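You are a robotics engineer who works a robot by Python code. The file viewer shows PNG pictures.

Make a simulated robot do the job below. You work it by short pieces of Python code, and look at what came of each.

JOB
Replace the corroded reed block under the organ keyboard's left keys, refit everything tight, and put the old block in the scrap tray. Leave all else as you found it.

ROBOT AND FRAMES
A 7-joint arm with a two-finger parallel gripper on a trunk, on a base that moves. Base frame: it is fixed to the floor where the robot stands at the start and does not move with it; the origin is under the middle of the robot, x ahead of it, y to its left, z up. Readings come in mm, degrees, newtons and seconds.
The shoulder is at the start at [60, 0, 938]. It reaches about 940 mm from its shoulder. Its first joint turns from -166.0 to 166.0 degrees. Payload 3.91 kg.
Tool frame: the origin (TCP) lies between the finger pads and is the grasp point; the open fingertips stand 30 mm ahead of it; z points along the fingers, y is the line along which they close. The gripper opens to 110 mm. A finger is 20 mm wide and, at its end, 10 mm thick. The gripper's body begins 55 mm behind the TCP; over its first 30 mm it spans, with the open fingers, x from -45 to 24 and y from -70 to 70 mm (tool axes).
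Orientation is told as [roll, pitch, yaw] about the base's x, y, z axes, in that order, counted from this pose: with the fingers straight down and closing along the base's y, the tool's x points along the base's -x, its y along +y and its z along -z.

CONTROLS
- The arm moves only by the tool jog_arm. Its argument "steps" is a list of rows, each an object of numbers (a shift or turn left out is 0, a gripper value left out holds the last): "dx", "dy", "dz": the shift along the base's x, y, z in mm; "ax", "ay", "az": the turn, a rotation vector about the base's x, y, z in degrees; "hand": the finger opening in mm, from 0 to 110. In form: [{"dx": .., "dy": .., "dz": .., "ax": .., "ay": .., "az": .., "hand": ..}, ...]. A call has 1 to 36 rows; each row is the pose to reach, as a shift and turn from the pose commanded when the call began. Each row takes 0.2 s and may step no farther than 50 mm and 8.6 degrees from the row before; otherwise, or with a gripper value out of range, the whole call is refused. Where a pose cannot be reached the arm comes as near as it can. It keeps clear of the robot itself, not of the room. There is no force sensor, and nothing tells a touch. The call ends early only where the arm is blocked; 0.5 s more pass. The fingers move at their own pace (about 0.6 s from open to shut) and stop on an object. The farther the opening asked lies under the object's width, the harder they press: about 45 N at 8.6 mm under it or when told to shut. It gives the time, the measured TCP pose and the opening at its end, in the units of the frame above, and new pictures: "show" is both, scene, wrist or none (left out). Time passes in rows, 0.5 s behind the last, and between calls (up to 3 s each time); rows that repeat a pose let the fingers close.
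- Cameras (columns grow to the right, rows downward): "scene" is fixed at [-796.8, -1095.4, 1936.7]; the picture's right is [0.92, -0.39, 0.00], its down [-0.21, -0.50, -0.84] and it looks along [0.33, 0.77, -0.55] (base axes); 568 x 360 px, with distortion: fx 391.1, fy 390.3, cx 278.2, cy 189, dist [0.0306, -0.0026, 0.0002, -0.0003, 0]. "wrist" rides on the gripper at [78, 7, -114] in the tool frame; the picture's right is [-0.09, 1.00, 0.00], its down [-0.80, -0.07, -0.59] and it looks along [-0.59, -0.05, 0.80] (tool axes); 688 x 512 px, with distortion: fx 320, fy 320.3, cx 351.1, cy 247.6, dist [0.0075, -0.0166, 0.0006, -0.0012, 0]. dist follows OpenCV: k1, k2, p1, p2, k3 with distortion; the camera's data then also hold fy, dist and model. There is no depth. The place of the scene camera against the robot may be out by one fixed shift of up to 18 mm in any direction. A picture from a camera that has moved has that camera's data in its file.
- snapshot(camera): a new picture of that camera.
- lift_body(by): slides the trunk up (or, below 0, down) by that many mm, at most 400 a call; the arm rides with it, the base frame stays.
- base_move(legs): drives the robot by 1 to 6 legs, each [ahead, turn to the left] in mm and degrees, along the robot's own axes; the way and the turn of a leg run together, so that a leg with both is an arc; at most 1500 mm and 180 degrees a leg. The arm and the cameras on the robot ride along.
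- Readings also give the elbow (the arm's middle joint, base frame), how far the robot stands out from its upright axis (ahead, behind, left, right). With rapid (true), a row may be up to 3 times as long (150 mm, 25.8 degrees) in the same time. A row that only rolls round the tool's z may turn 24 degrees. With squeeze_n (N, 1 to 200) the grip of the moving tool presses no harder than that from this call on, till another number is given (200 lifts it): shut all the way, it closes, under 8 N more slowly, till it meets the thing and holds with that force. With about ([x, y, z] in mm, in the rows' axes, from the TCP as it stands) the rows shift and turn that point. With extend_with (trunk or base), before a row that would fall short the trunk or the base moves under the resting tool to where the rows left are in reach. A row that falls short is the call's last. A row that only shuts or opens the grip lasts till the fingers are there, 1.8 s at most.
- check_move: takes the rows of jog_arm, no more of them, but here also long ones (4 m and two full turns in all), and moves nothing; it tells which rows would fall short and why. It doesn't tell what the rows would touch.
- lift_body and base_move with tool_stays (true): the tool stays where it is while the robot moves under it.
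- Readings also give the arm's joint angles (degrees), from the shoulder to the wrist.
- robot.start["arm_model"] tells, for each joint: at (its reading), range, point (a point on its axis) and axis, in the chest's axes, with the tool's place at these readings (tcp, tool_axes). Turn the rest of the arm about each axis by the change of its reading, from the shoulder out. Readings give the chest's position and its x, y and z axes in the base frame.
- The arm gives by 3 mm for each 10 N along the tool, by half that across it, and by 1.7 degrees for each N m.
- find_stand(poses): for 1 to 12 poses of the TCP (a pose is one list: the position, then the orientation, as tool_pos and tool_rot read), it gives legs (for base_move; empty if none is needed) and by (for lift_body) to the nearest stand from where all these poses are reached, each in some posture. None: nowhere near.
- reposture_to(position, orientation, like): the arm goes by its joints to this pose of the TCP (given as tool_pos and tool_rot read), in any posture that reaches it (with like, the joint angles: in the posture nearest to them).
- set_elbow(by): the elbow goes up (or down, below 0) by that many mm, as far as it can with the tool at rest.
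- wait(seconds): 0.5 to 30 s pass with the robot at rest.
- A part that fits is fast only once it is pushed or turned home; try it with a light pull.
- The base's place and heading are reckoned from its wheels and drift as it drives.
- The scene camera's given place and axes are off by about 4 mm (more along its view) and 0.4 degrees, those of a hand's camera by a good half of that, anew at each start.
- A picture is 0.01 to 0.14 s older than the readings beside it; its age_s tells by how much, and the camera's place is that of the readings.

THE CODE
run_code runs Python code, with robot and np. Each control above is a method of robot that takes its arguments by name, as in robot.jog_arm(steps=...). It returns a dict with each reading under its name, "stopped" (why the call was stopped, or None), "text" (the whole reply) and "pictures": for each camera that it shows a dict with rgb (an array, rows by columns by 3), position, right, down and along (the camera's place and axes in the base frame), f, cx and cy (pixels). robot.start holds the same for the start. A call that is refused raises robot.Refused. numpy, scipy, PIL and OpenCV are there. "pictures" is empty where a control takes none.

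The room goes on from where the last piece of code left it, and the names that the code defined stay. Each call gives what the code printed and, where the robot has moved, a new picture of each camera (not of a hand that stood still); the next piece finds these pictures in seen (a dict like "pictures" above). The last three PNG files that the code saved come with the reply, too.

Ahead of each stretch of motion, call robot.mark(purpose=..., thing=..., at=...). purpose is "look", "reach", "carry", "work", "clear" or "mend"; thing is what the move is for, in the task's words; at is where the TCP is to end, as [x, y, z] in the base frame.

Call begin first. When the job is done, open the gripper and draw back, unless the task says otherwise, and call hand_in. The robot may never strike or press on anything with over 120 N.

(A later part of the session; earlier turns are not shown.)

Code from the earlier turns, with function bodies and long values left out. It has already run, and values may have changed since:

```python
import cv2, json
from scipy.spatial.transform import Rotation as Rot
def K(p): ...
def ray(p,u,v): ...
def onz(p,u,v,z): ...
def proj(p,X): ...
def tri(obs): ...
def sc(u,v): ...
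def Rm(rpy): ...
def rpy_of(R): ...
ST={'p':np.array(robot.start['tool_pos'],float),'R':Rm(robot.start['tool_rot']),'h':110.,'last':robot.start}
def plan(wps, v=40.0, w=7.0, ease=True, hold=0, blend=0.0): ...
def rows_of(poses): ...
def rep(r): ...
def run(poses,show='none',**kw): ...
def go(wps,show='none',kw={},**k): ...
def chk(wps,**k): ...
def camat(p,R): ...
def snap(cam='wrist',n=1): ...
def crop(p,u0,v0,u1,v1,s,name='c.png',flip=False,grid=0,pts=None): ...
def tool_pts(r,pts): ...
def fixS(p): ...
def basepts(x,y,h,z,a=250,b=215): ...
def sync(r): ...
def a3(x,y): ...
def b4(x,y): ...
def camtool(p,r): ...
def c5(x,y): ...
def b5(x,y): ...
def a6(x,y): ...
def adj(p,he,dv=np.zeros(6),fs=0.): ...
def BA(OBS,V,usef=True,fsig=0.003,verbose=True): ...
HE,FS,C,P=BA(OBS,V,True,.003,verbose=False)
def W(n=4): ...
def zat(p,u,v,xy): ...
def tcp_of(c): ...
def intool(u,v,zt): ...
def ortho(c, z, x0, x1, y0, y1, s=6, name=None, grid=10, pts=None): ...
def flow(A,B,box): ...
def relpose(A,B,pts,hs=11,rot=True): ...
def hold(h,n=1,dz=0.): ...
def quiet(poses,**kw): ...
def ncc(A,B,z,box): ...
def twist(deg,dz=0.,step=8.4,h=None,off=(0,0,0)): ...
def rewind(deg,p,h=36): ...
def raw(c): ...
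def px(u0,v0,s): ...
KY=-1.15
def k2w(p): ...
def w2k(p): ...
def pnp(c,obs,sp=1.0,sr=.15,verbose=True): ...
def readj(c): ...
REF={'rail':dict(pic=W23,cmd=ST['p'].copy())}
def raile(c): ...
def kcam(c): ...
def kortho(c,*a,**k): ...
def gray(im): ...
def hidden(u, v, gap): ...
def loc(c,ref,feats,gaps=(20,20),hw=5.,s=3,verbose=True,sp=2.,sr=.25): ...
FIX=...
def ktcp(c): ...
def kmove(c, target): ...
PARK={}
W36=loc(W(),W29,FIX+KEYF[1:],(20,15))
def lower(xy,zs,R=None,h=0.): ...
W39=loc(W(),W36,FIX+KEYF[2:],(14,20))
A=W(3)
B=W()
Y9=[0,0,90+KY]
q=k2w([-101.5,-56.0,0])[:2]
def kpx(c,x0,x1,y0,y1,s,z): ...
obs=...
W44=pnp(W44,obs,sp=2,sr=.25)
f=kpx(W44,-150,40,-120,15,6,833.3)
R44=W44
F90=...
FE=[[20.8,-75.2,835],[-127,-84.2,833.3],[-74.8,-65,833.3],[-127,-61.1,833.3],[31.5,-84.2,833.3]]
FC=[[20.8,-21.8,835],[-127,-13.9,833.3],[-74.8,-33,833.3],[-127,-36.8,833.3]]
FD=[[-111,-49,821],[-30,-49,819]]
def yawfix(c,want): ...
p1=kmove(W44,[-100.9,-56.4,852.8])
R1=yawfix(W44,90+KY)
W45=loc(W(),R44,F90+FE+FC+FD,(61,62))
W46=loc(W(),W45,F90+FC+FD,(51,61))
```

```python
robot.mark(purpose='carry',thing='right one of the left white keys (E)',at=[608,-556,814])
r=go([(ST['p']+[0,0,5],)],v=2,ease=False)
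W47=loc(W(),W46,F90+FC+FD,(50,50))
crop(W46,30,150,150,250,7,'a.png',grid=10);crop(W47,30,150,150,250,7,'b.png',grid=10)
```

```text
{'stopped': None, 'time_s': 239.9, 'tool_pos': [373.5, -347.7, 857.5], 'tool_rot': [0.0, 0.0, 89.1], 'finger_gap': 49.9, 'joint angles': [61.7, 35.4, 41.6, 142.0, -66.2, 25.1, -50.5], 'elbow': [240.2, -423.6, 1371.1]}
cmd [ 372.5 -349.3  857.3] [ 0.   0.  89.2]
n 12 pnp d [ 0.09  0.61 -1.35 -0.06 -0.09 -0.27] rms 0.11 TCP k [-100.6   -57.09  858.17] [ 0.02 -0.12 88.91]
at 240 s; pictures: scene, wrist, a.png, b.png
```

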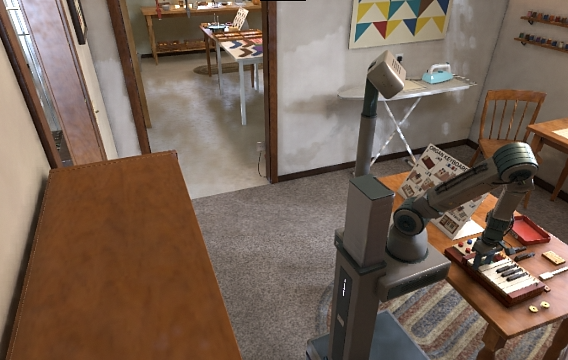

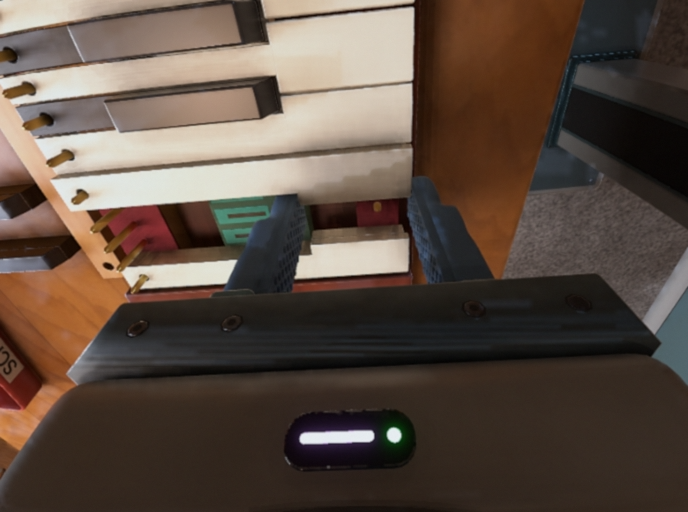

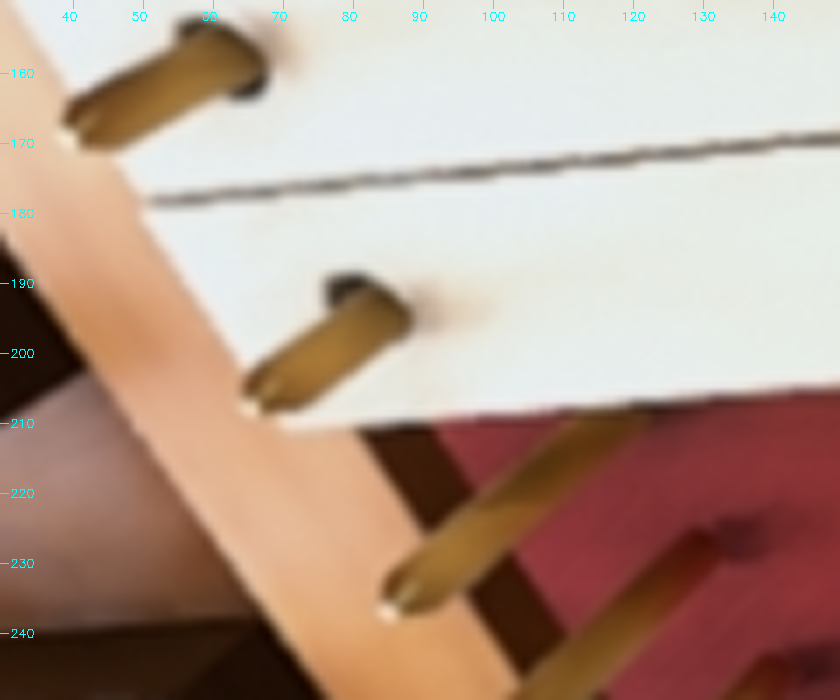

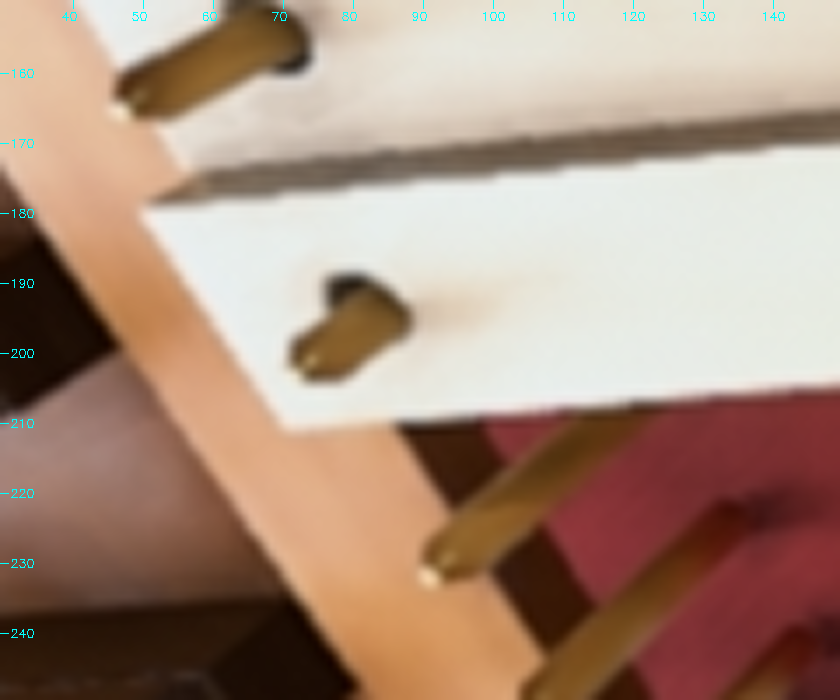

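```python
r=go([(ST['p']+[0,0,27],)],v=5)
W48=loc(W(),R44,F90+FC+FD,(50,62));REF['E']['up']=W48;REF['E']['upcmd']=ST['p'].copy()
crop(W48,30,130,450,290,3.3,'a.png',grid=10);crop(W48,30,150,150,250,7,'b.png',grid=10)
```

```text
{'stopped': None, 'time_s': 241.8, 'tool_pos': [372.9, -349.3, 886.7], 'tool_rot': [0.0, 0.0, 89.1], 'finger_gap': 49.9, 'joint angles': [67.4, 32.0, 48.5, 142.0, -57.4, 28.3, -58.4], 'elbow': [213.3, -414.4, 1387.6]}
cmd [ 372.5 -349.3  884.3] [ 0.   0.  89.2]
n 13 pnp d [-0.02  0.35 -0.28 -0.02  0.12 -0.27] rms 0.13 TCP k [-100.64  -57.21  886.  ] [ 0.21 -0.12 88.9 ]
at 242 s; pictures: scene, wrist, a.png, b.png
```

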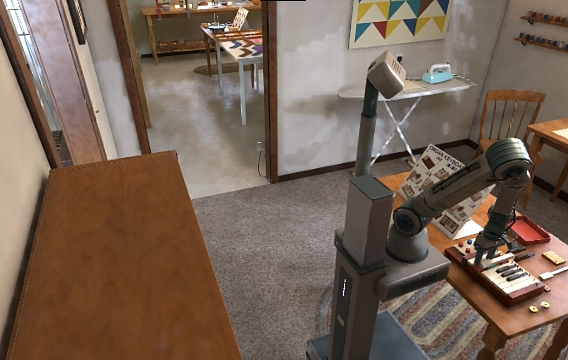

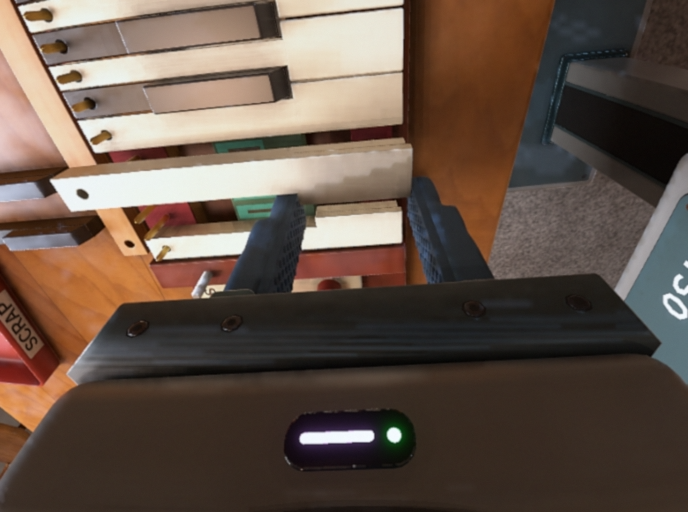

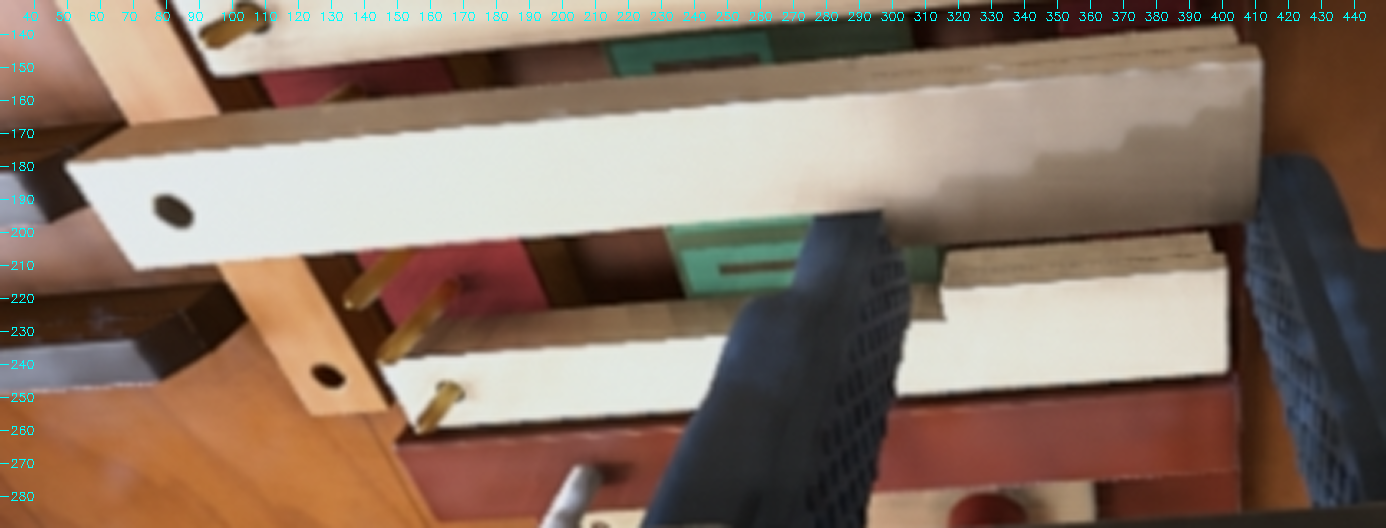

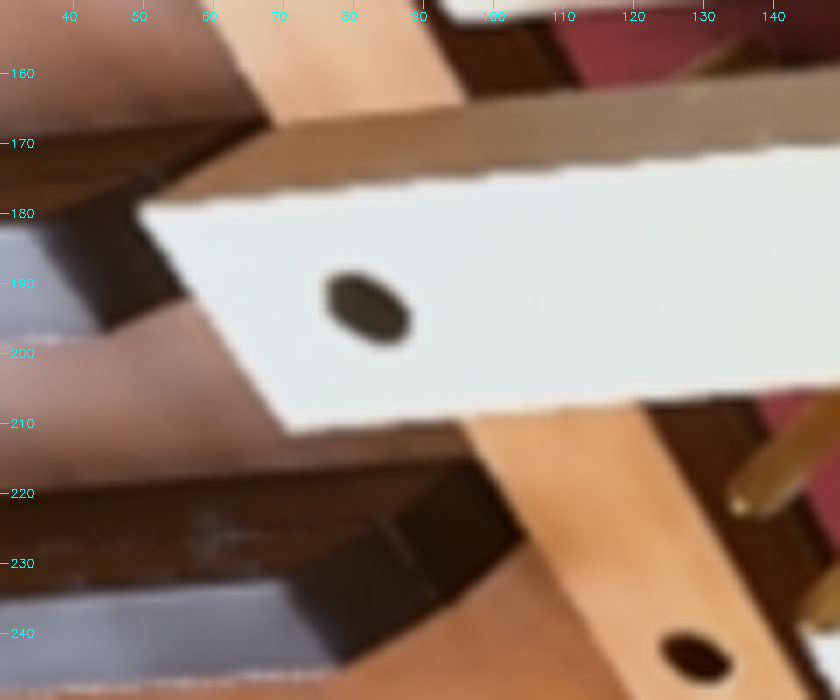

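```python
p0=ST['p'].copy()
r=run(plan([([p0[0]+3,p0[1],908],),([590,-545,908],),([608,-556,880],),([608,-556,828],)],v=32,blend=.6)+lower((608,-556),(822,817.5,814.5,812.2)))
A=W(3);print(tcp_of(A)[0],flow(W48,A,(70,183,94,205)))
assert r['finger_gap']>48
robot.mark(purpose='clear',thing='right one of the left white keys (E)',at=[608,-556,880])
quiet(hold(60,2));B=W();PARK['E']=dict(cmd=ST['p'].copy(),pic=B,held=A,R=ST['R'])
print('key',flow(A,B,(70,183,94,205)))
crop(B,0,100,480,290,2.8,'b.png',grid=10)
robot.mark(purpose='reach',thing='leftmost white key (C)',at=[*k2w([-101,-41.3,853])])
q=k2w([-101.5,-42.2,0])[:2]
r=go([([608,-555,875],),([580,-530,905],),([q[0]+20,q[1]-18,903],None,61),([*q,888],),([*q,874],)],v=32,blend=.6)
W49=loc(W(),R44,F90+FC+FD,(61,62))
kortho(W49,833.3,-150,40,-120,15,6,'a.png',10,pts=[w2k(tcp_of(W49)[0]+tcp_of(W49)[1].apply([x,y,30])) for x in(-10,10) for y in(-41,-31,31,41)]);
```

```text
{'stopped': None, 'time_s': 246.1, 'tool_pos': [609.8, -555.4, 813.9], 'tool_rot': [-0.1, 0.1, 89.1], 'finger_gap': 49.9, 'joint angles': [57.5, 68.6, 44.0, 76.7, -51.8, 56.0, -91.3], 'elbow': [322.0, -517.1, 1190.1]}
cmd [ 608.  -556.   812.2] [ 0.   0.  89.2]
[ 610.2 -554.6  814.7] [0.12, 0.04, 1.0]
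key [0.61, 0.75, 1.0]
{'stopped': None, 'time_s': 250.3, 'tool_pos': [374.8, -331.4, 875.2], 'tool_rot': [0.2, -0.1, 89.1], 'finger_gap': 60.6, 'joint angles': [62.0, 32.5, 45.3, 143.0, -60.2, 26.4, -52.8], 'elbow': [232.9, -408.1, 1384.4]}
cmd [ 372.6 -334.3  874. ] [ 0.   0.  89.2]
n 14 pnp d [-0.95 -0.43  0.04  0.05  0.13 -0.21] rms 0.63 TCP k [-100.66  -40.88  875.43] [ 0.49 -0.3  88.9 ]
at 250 s; pictures: scene, wrist, b.png, a.png
```

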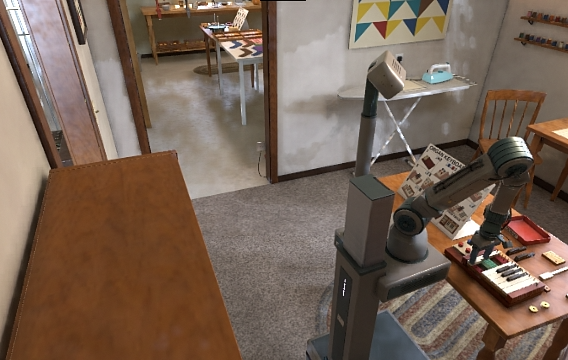

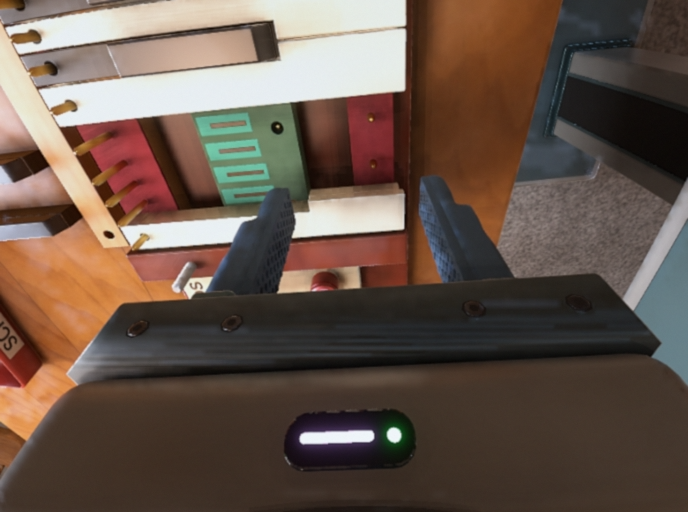

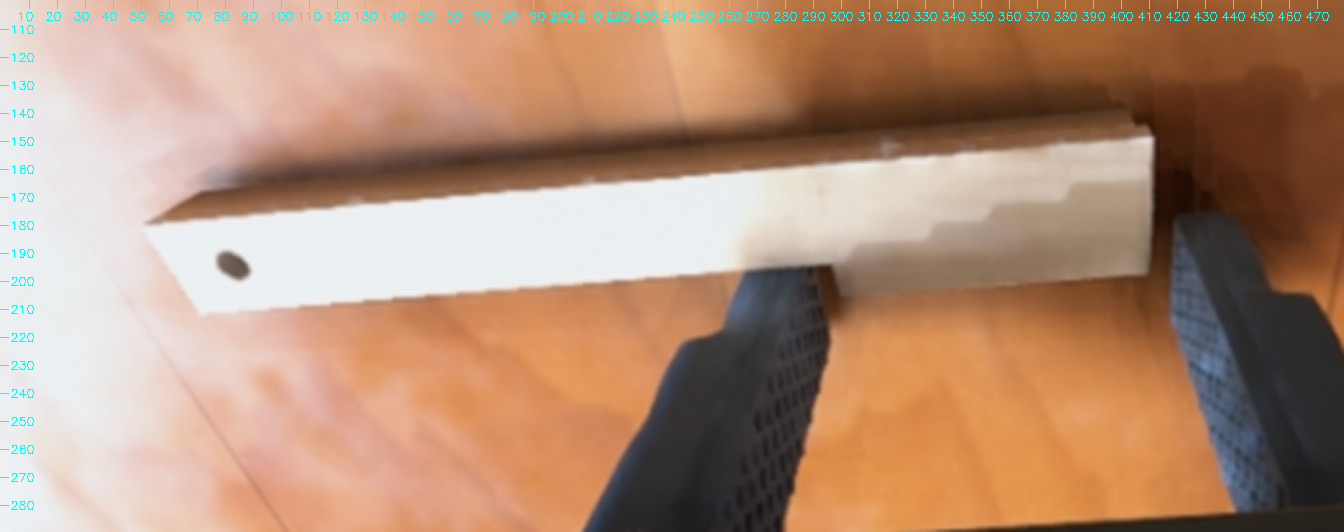

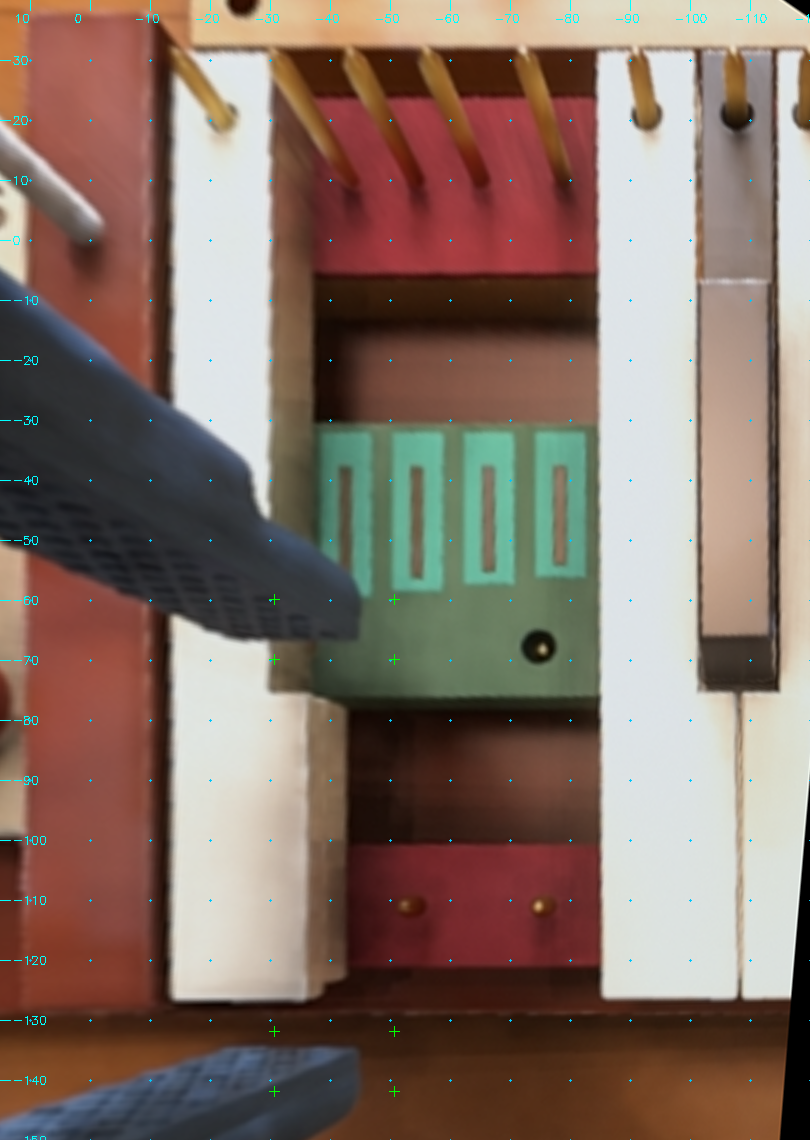

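```python
R49=W49
p1=kmove(W49,[-100.9,-41.0,852.8])
r=go([(p1+[0,0,13],None,61),(p1,None,61)],v=5)
W50=loc(W(),R49,F90+FC+FD,(61,61))
assert ktcp(W50)[2]<855.5
r=run(hold(0))
W51=loc(W(),W50,F90+FD,(51,61));REF['C']=dict(pic=W51,cmd=ST['p'].copy(),R=ST['R'])
assert 48<r['finger_gap']<53
robot.mark(purpose='carry',thing='leftmost white key (C)',at=[608,-522,814])
r=go([(ST['p']+[0,0,5],)],v=2,ease=False)
W52=loc(W(),W51,F90+FD,(50,50))
crop(W51,80,170,440,300,3.6,'a.png',grid=10);crop(W52,80,170,440,300,3.6,'b.png',grid=10)
```

```text
{'stopped': None, 'time_s': 251.8, 'tool_pos': [373.6, -333.7, 852.4], 'tool_rot': [0.2, -0.1, 89.1], 'finger_gap': 60.6, 'joint angles': [57.1, 35.2, 39.2, 142.7, -67.3, 23.6, -46.6], 'elbow': [255.3, -411.4, 1369.2]}
cmd [ 372.3 -334.4  851.4] [ 0.   0.  89.2]
n 10 pnp d [-1.04 -0.51 -1.15  0.09  0.   -0.08] rms 0.24 TCP k [-100.23  -42.38  853.28] [ 0.33 -0.28 88.89]
{'stopped': None, 'time_s': 252.7, 'tool_pos': [373.6, -334.1, 852.1], 'tool_rot': [0.1, -0.2, 89.1], 'finger_gap': 50.0, 'joint angles': [57.2, 35.3, 39.2, 142.7, -67.3, 23.4, -46.7], 'elbow': [252.4, -414.6, 1370.3]}
cmd [ 372.3 -334.4  851.4] [ 0.   0.  89.2]
n 9 pnp d [-0.27 -0.1  -0.57  0.02  0.05 -0.2 ] rms 0.07 TCP k [-100.27  -42.77  852.97] [ 0.23 -0.36 88.9 ]
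{'stopped': None, 'time_s': 253.7, 'tool_pos': [373.1, -332.3, 857.8], 'tool_rot': [0.1, -0.2, 89.0], 'finger_gap': 50.0, 'joint angles': [58.0, 34.6, 40.3, 142.8, -65.8, 24.0, -47.9], 'elbow': [248.8, -412.0, 1372.9]}
cmd [ 372.3 -334.4  856.4] [ 0.   0.  89.2]
n 9 pnp d [-0.75  0.3  -0.52  0.08  0.02 -0.12] rms 0.09 TCP k [-100.32  -42.32  857.55] [ 0.21 -0.3  88.87]
at 254 s; pictures: scene, wrist, a.png, b.png
```

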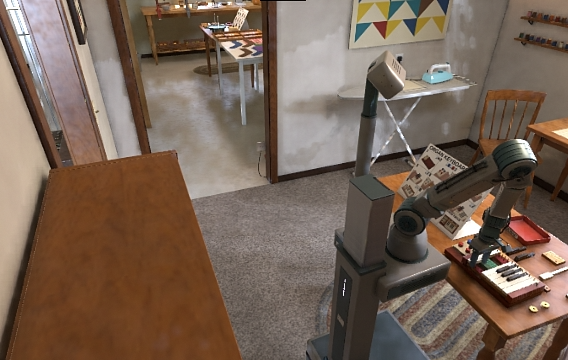

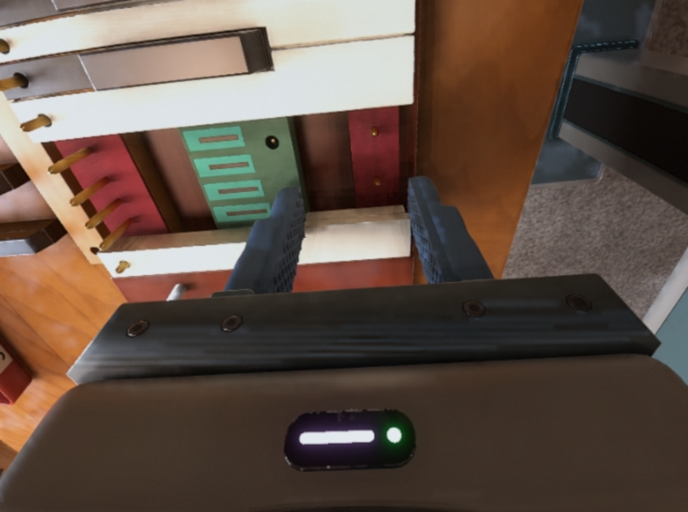

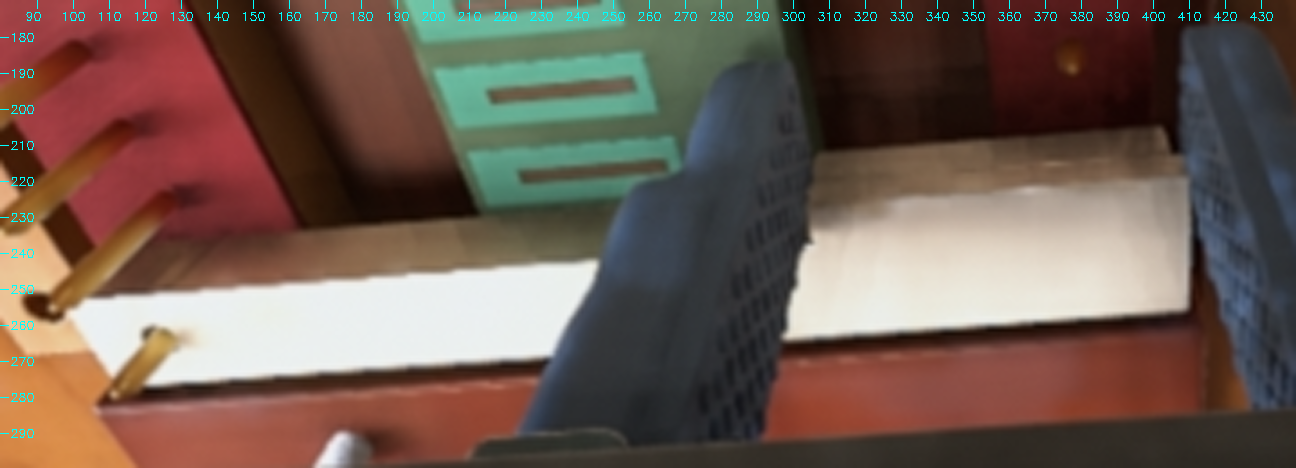

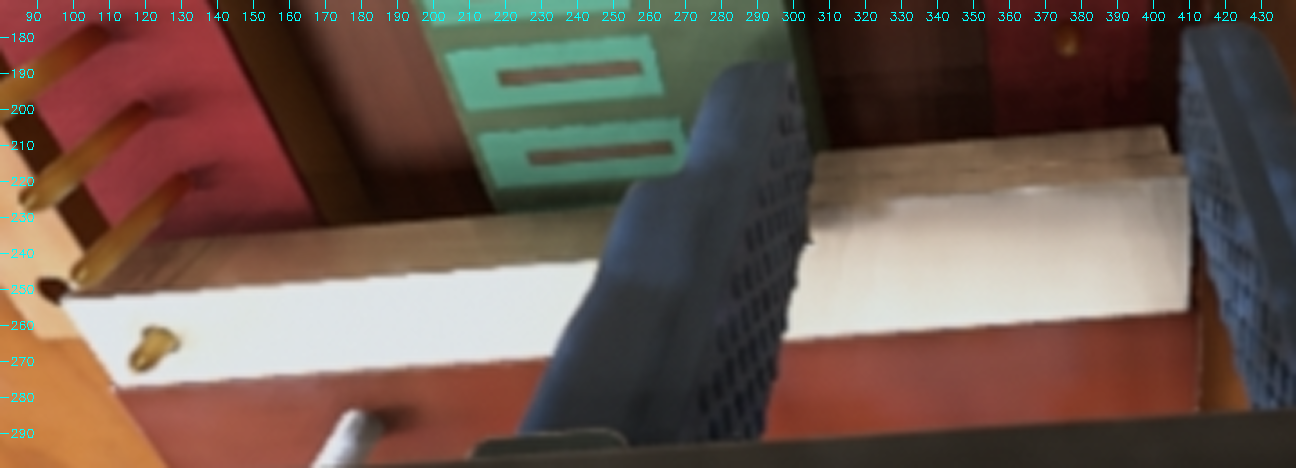

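```python
r=go([(ST['p']+[0,0,27],)],v=5)
W53=loc(W(),R49,F90+FD,(50,61));REF['C']['up']=W53;REF['C']['upcmd']=ST['p'].copy()
crop(W53,60,90,440,300,3.6,'a.png',grid=10)
f=flow(W52,W53,(400,210,418,262));print(f)
assert r['finger_gap']>48.5
p0=ST['p'].copy()
r=run(plan([([p0[0]+3,p0[1]-3,908],),([590,-515,908],),([608,-524,880],),([608,-524,828],)],v=28,blend=.6)+lower((608,-524),(822,817.5,814,811.5)))
A=W(3);print(tcp_of(A)[0],flow(W53,A,(114,256,134,272)))
crop(A,60,90,440,300,3.6,'b.png',grid=10)
```

```text
{'stopped': None, 'time_s': 256.1, 'tool_pos': [373.6, -333.6, 883.8], 'tool_rot': [0.1, -0.1, 89.1], 'finger_gap': 50.0, 'joint angles': [64.7, 31.6, 48.3, 142.9, -57.7, 27.8, -55.2], 'elbow': [221.7, -410.1, 1386.3]}
cmd [ 372.3 -334.4  883.4] [ 0.   0.  89.2]
n 11 pnp d [ 0.01  0.12 -0.24  0.17  0.3  -0.21] rms 1.4 TCP k [-100.58  -42.13  885.  ] [ 0.54 -0.36 88.87]
[0.02, 0.24, 0.98]
{'stopped': None, 'time_s': 260.5, 'tool_pos': [609.1, -522.3, 813.1], 'tool_rot': [0.1, -0.2, 89.1], 'finger_gap': 50.0, 'joint angles': [56.1, 66.7, 43.7, 81.4, -52.1, 54.1, -86.8], 'elbow': [322.7, -504.4, 1201.2]}
cmd [ 608.  -524.   811.5] [ 0.   0.  89.2]
[ 609.2 -522.9  813.8] [0.04, 0.0, 1.0]
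at 261 s; pictures: scene, wrist, a.png, b.png
```

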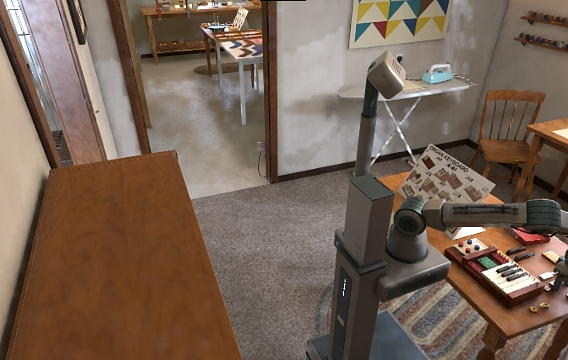

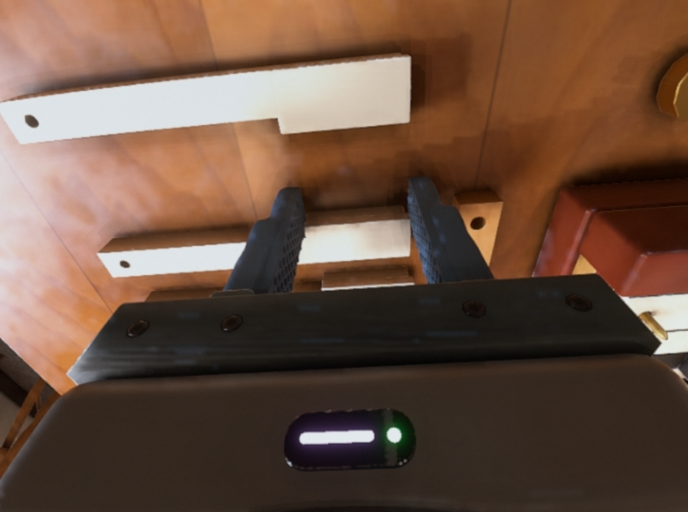

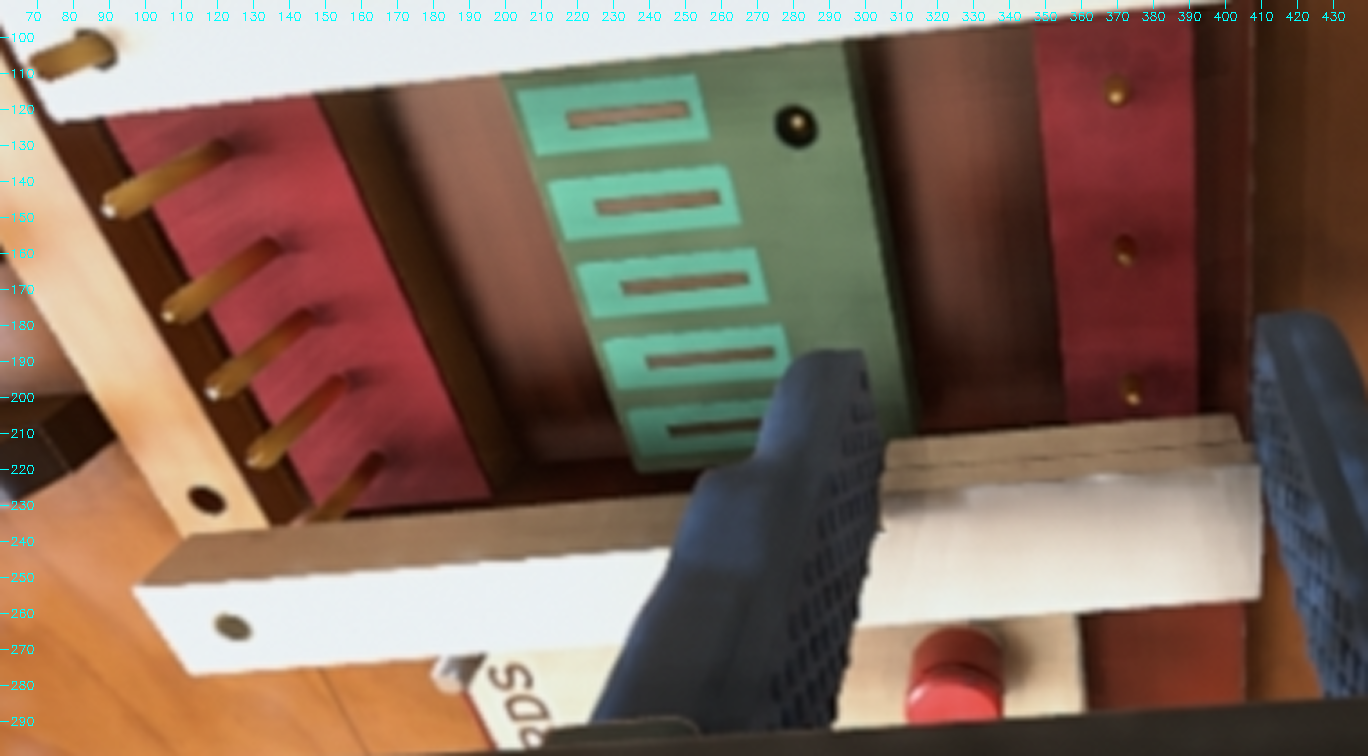

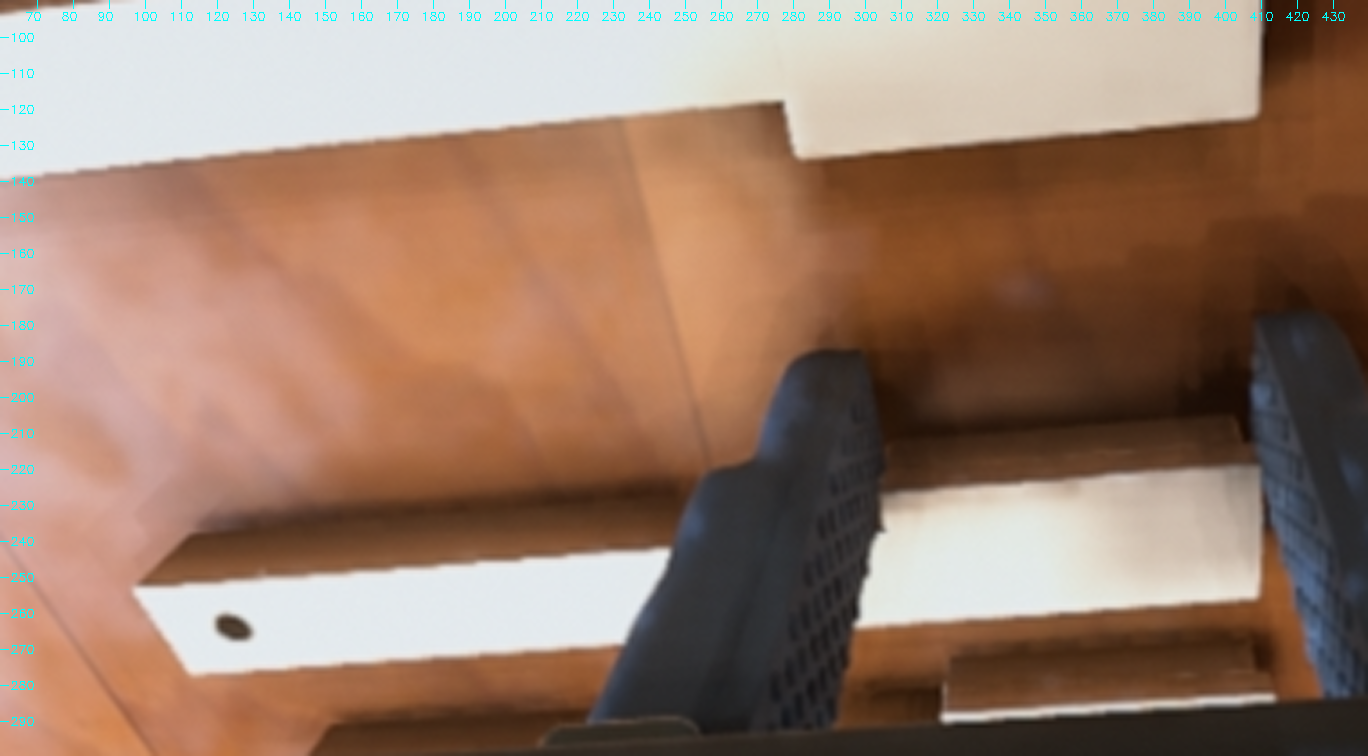

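```python
robot.mark(purpose='clear',thing='leftmost white key (C)',at=[608,-524,880])
quiet(hold(59,2));B=W();PARK['C']=dict(cmd=ST['p'].copy(),pic=B,held=A,R=ST['R'])
print('key',flow(A,B,(114,256,134,272)))
robot.mark(purpose='reach',thing='corroded reed block',at=[*k2w([-46,-49,838])])
q=k2w([-46.5,-50,0])[:2]
r=go([([608,-525,875],),([580,-505,905],),([q[0]+20,q[1]-18,903],None,63),([*q,888],),([*q,874],)],v=32,blend=.6)
W54=loc(W(),R49,F90+FD,(63,61))
kortho(W54,818.5,-135,40,-110,15,7,'a.png',10,pts=[w2k(tcp_of(W54)[0]+tcp_of(W54)[1].apply([x,y,30])) for x in(-10,10) for y in(-42,-32,32,42)]);
crop(W54,160,100,520,290,3.8,'b.png',grid=10)
```

```text
key [0.7, -0.13, 1.0]
{'stopped': None, 'time_s': 264.4, 'tool_pos': [428.6, -343.2, 875.6], 'tool_rot': [-0.2, -0.1, 89.0], 'finger_gap': 63.3, 'joint angles': [60.4, 38.1, 47.0, 133.4, -57.0, 32.5, -56.4], 'elbow': [250.6, -429.2, 1358.4]}
cmd [ 427.4 -343.2  874. ] [ 0.   0.  89.2]
n 10 pnp d [-3.33 -0.67 -1.01 -0.05 -1.31 -0.27] rms 4.55 TCP k [-47.29 -50.83 875.27] [-1.4  -0.25 88.75]
at 264 s; pictures: scene, wrist, a.png, b.png
```

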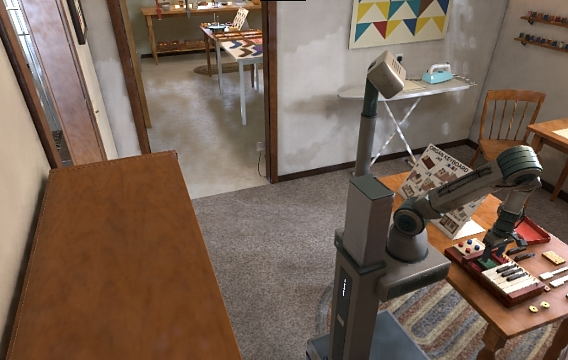

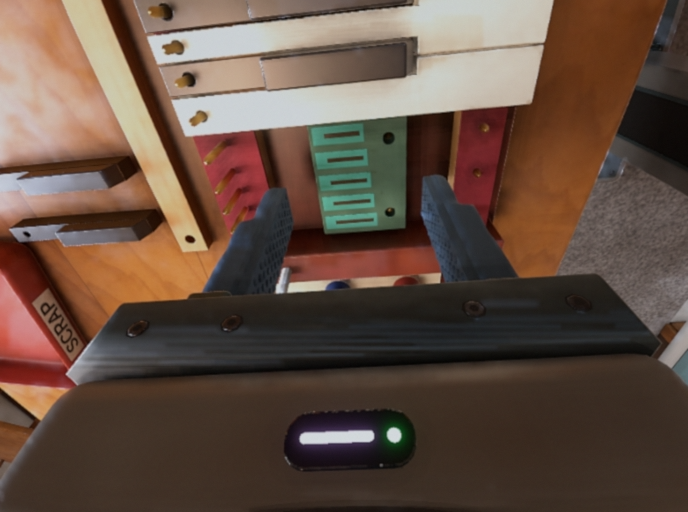

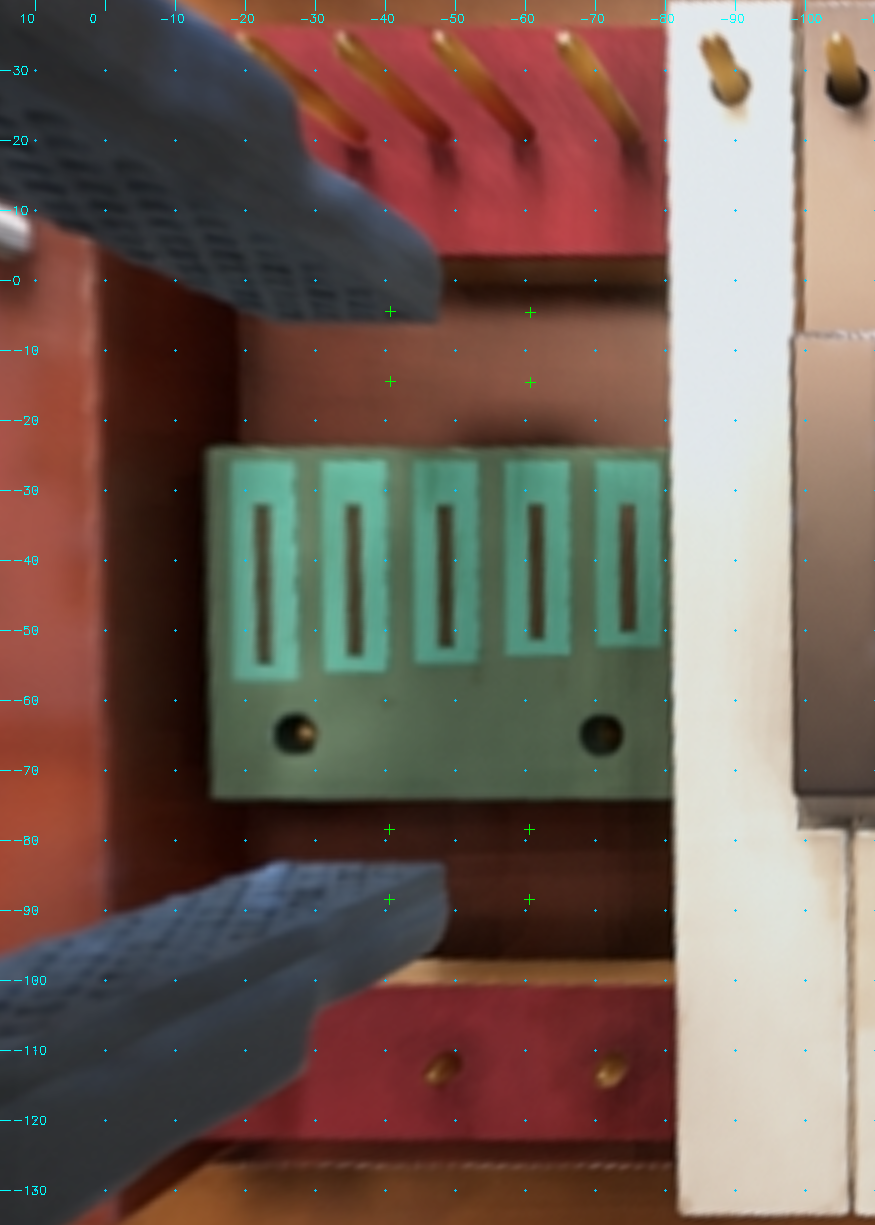

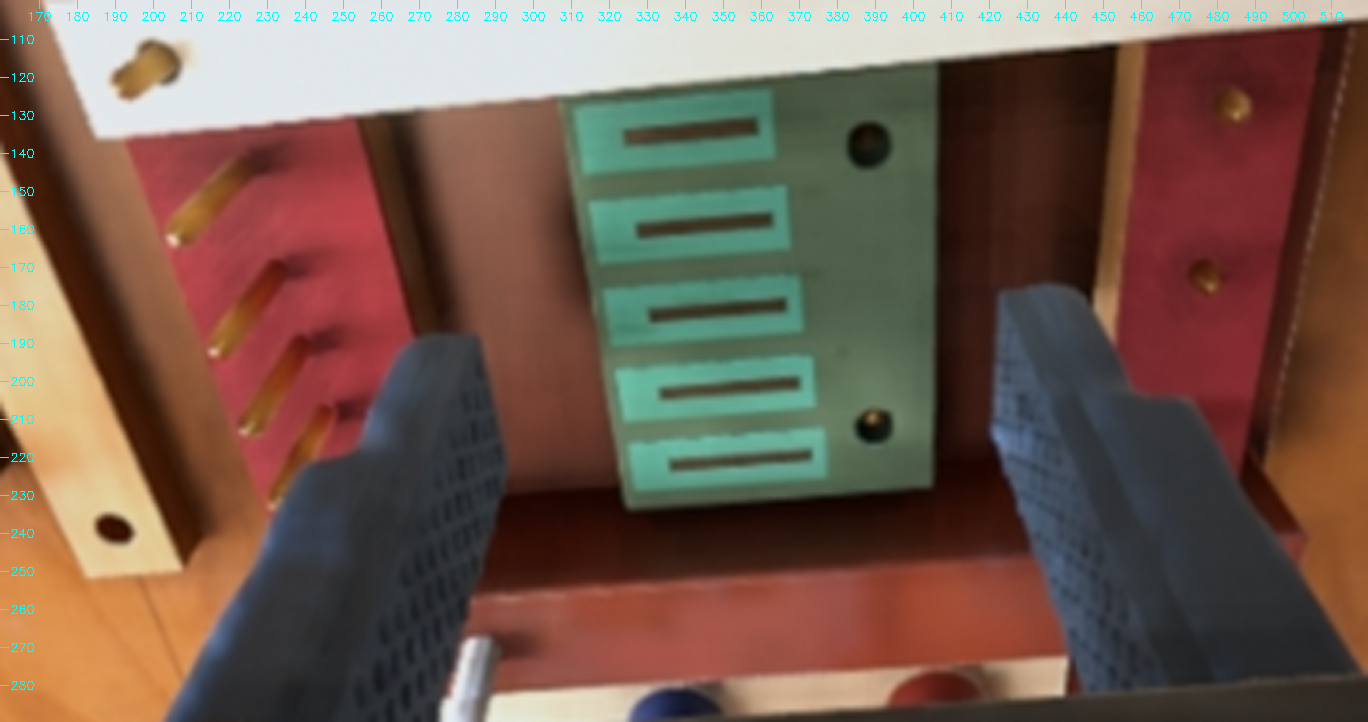

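```python
b54=px(160,100,3.8);f=kpx(W54,-135,40,-110,15,7,818.5)
obs=[(k2w([20.8,-92.4,833.3]),b54(158,61)),(k2w([31.5,-84.6,833.3]),b54(96,138)),(k2w([20.8,-107.7,833.3]),f(847,86)),(k2w([-127,-84.6,833.3]),f(679,1213)),(k2w([-127,-107.7,833.3]),f(854,1215)),(k2w([-74.8,-107.7,833.3]),f(850,829)),
(k2w([20.8,-75.2,844.6]),b54(178,236)),(k2w([20.8,-60.7,844.6]),b54(217,347)),(k2w([20.8,-48.9,844.6]),b54(248,426)),(k2w([-128.5,-11.5,834]),b54(1305,537))]
W54=pnp(adj(snap('wrist',4),HE,fs=FS),obs,sp=1.5,sr=.2)
a53=px(60,90,3.6);f49=kpx(R49,-150,40,-120,15,6,833.3)
for n,o in (('holeR',[(W54,*b54(869,145)),(W53,*a53(796,126)),(R49,*f49(538,647))]),('rear-left corner',[(W54,*b54(626,510)),(W53,*a53(638,471))]),('plateE front-left',[(W54,*b54(775,159)),(W53,*a53(710,137)),(R49,*f49(535,577))]),('frontpinD',[(W54,*b54(1211,280)),(W53,*a53(1124,256)),(R49,*f49(407,906))]),('frontpinE',[(W54,*b54(1239,106)),(W53,*a53(1116,97)),(R49,*f49(540,906))])):
    X,e=tri(o);print(n,w2k(X),e)
for z in (816,818): print(z,[w2k(onz(W54,*b54(*p),z)).round(1).tolist() for p in((869,145),(874,426),(626,510),(933,486),(558,97),(938,62))])
print('floor at cheek',w2k(zat(W54,*b54(560,491),k2w([-12,-11.5,0]))))
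```

```text
pnp d [-1.18 -0.44 -0.2   0.04  0.24 -0.26] rms 0.78 TCP k [-45.15 -50.56 876.08] [ 0.15 -0.31 88.75]
holeR [-64.6 -70.9 819.6] [array([ 0.1, -0.7]), array([-0.1,  0.5]), array([0.1, 0.2])]
rear-left corner [-23.5 -14.4 818.5] [array([ 0.1, -0.7]), array([-0.1,  0.7])]
plateE front-left [-51.8 -70.4 819.8] [array([ 0.1, -1. ]), array([0.1, 0.7]), array([-0.1,  0.3])]
frontpinD [-111.4  -49.4  825.3] [array([ 0. , -0.1]), array([-0. , -0.1]), array([0. , 0.2])]
frontpinE [-111.4  -72.9  825.6] [array([-0.2,  0.7]), array([-0. , -0.7]), array([0.1, 0. ])]
816 [[-64.8, -69.4, 816.0], [-64.7, -24.7, 816.0], [-22.9, -12.2, 816.0], [-74.2, -12.3, 816.0], [-23.1, -79.6, 816.0], [-74.2, -79.6, 816.0]]
818 [[-64.6, -70.1, 818.0], [-64.5, -25.8, 818.0], [-23.2, -13.5, 818.0], [-73.9, -13.7, 818.0], [-23.4, -80.1, 818.0], [-73.9, -80.1, 818.0]]
floor at cheek [-10.8 -11.9 808. ]
at 264 s; pictures: none, as the robot has not moved
```

```python
R54=W54
def loc(c,ref,feats,gaps=(20,20),hw=5.,s=3,verbose=True,sp=1.5,sr=.2):
    obs=[];kc,kr=kcam(c),kcam(ref)
    for f in feats:
        f=np.array(f,float);cs=[f+[a*hw,b*hw,0] for a in(-1,0,1) for b in(-1,0,1)]
        if any(hidden(u,v,g) for q,g in((kc,gaps[0]),(kr,gaps[1])) for u,v in proj(q,cs)): continue
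        m=4.
        T=gray(ortho(kr,f[2],f[0]-hw,f[0]+hw,f[1]-hw,f[1]+hw,s,grid=0));I=gray(ortho(kc,f[2],f[0]-hw-m,f[0]+hw+m,f[1]-hw-m,f[1]+hw+m,s,grid=0))
        res=cv2.matchTemplate(I,T,cv2.TM_CCOEFF_NORMED);_,q,_,l=cv2.minMaxLoc(res)
        Wm=np.array([[1,0,l[0]],[0,1,l[1]]],'f4')
        try: q,Wm=cv2.findTransformECC(T,I,Wm,cv2.MOTION_TRANSLATION,(3,60,1e-5),None,3)
        except Exception: continue
        if q<.85: continue
        g=f+[-(Wm[1,2]/s-m),-(Wm[0,2]/s-m),0]
        obs.append((k2w(f),proj(kc,g)[0]))
    n0=len(obs)
    while len(obs)>=4:
        q=pnp(c,obs,sp=sp,sr=sr,verbose=False);e=np.linalg.norm(proj(q,[o[0] for o in obs])-np.array([o[1] for o in obs]),axis=1)
        if e.max()<1.0: break
        obs.pop(int(e.argmax()))
    if verbose: print('n',len(obs),'of',n0,end=' ')
    if len(obs)<4: print('too few');return c
    return pnp(c,obs,sp=sp,sr=sr,verbose=verbose)
FW=[[-111.4,y,822] for y in(-25.5,-49,-72.6)]+[[20.8,y,820] for y in(-37.2,-48.9,-60.7,-75.2)]+[[31.5,-84.6,833.3],[-127,-84.6,833.3],[-128.5,-11.5,834]]
p1=kmove(W54,[-48.6,-49,841.5])
r=go([(p1+[0,0,22],None,61),(p1,None,61)],v=7)
W55=loc(W(),R54,F90+FW,(61,63))
assert ktcp(W55)[2]<844
r=run(hold(0))
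W56=loc(W(),W55,F90+FW,(49,61));REF['block']=dict(pic=W56,cmd=ST['p'].copy(),R=ST['R'])
assert 46<r['finger_gap']<52
robot.mark(purpose='carry',thing='corroded reed block',at=[762,-240,822])
r=go([(ST['p']+[0,0,4],)],v=1.5,ease=False)
W57=loc(W(),W56,F90+FW,(49,49))
print(flow(W56,W57,(380,130,405,175)))
crop(W56,230,90,480,290,4,'a.png',grid=10);crop(W57,230,90,480,290,4,'b.png',grid=10)
```

```text
{'stopped': None, 'time_s': 266.1, 'tool_pos': [424.7, -339.7, 839.6], 'tool_rot': [-0.3, -0.1, 89.0], 'finger_gap': 61.2, 'joint angles': [54.4, 41.4, 39.6, 133.9, -65.2, 27.6, -48.9], 'elbow': [280.2, -433.6, 1341.0]}
cmd [ 424.  -341.5  839.4] [ 0.   0.  89.2]
n 16 of 17 pnp d [ 0.31 -0.58 -0.63 -0.12 -0.   -0.33] rms 0.37 TCP k [-49.13 -47.78 839.95] [-0.14 -0.3  88.76]
{'stopped': None, 'time_s': 267.5, 'tool_pos': [426.1, -340.1, 841.7], 'tool_rot': [0.2, -0.1, 88.9], 'finger_gap': 48.6, 'joint angles': [54.4, 41.5, 39.8, 133.7, -64.6, 28.2, -49.4], 'elbow': [280.2, -433.6, 1341.0]}
cmd [ 424.  -341.5  839.4] [ 0.   0.  89.2]
n 17 of 17 pnp d [-1.04 -0.84 -0.19  0.01  0.01 -0.26] rms 0.21 TCP k [-48.56 -48.35 840.71] [ 0.19 -0.17 88.73]
{'stopped': None, 'time_s': 268.2, 'tool_pos': [424.9, -339.3, 843.3], 'tool_rot': [0.2, 0.0, 88.9], 'finger_gap': 48.6, 'joint angles': [54.8, 41.0, 40.3, 133.8, -63.9, 28.5, -49.9], 'elbow': [278.9, -429.5, 1344.3]}
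cmd [ 424.  -341.5  843.4] [ 0.   0.  89.2]
n 19 of 19 pnp d [-1.45  0.36  0.12 -0.02 -0.11 -0.33] rms 0.24 TCP k [-48.96 -48.   843.93] [ 0.14 -0.17 88.69]
[-0.73, -3.3, 0.96]
at 268 s; pictures: scene, wrist, a.png, b.png
```

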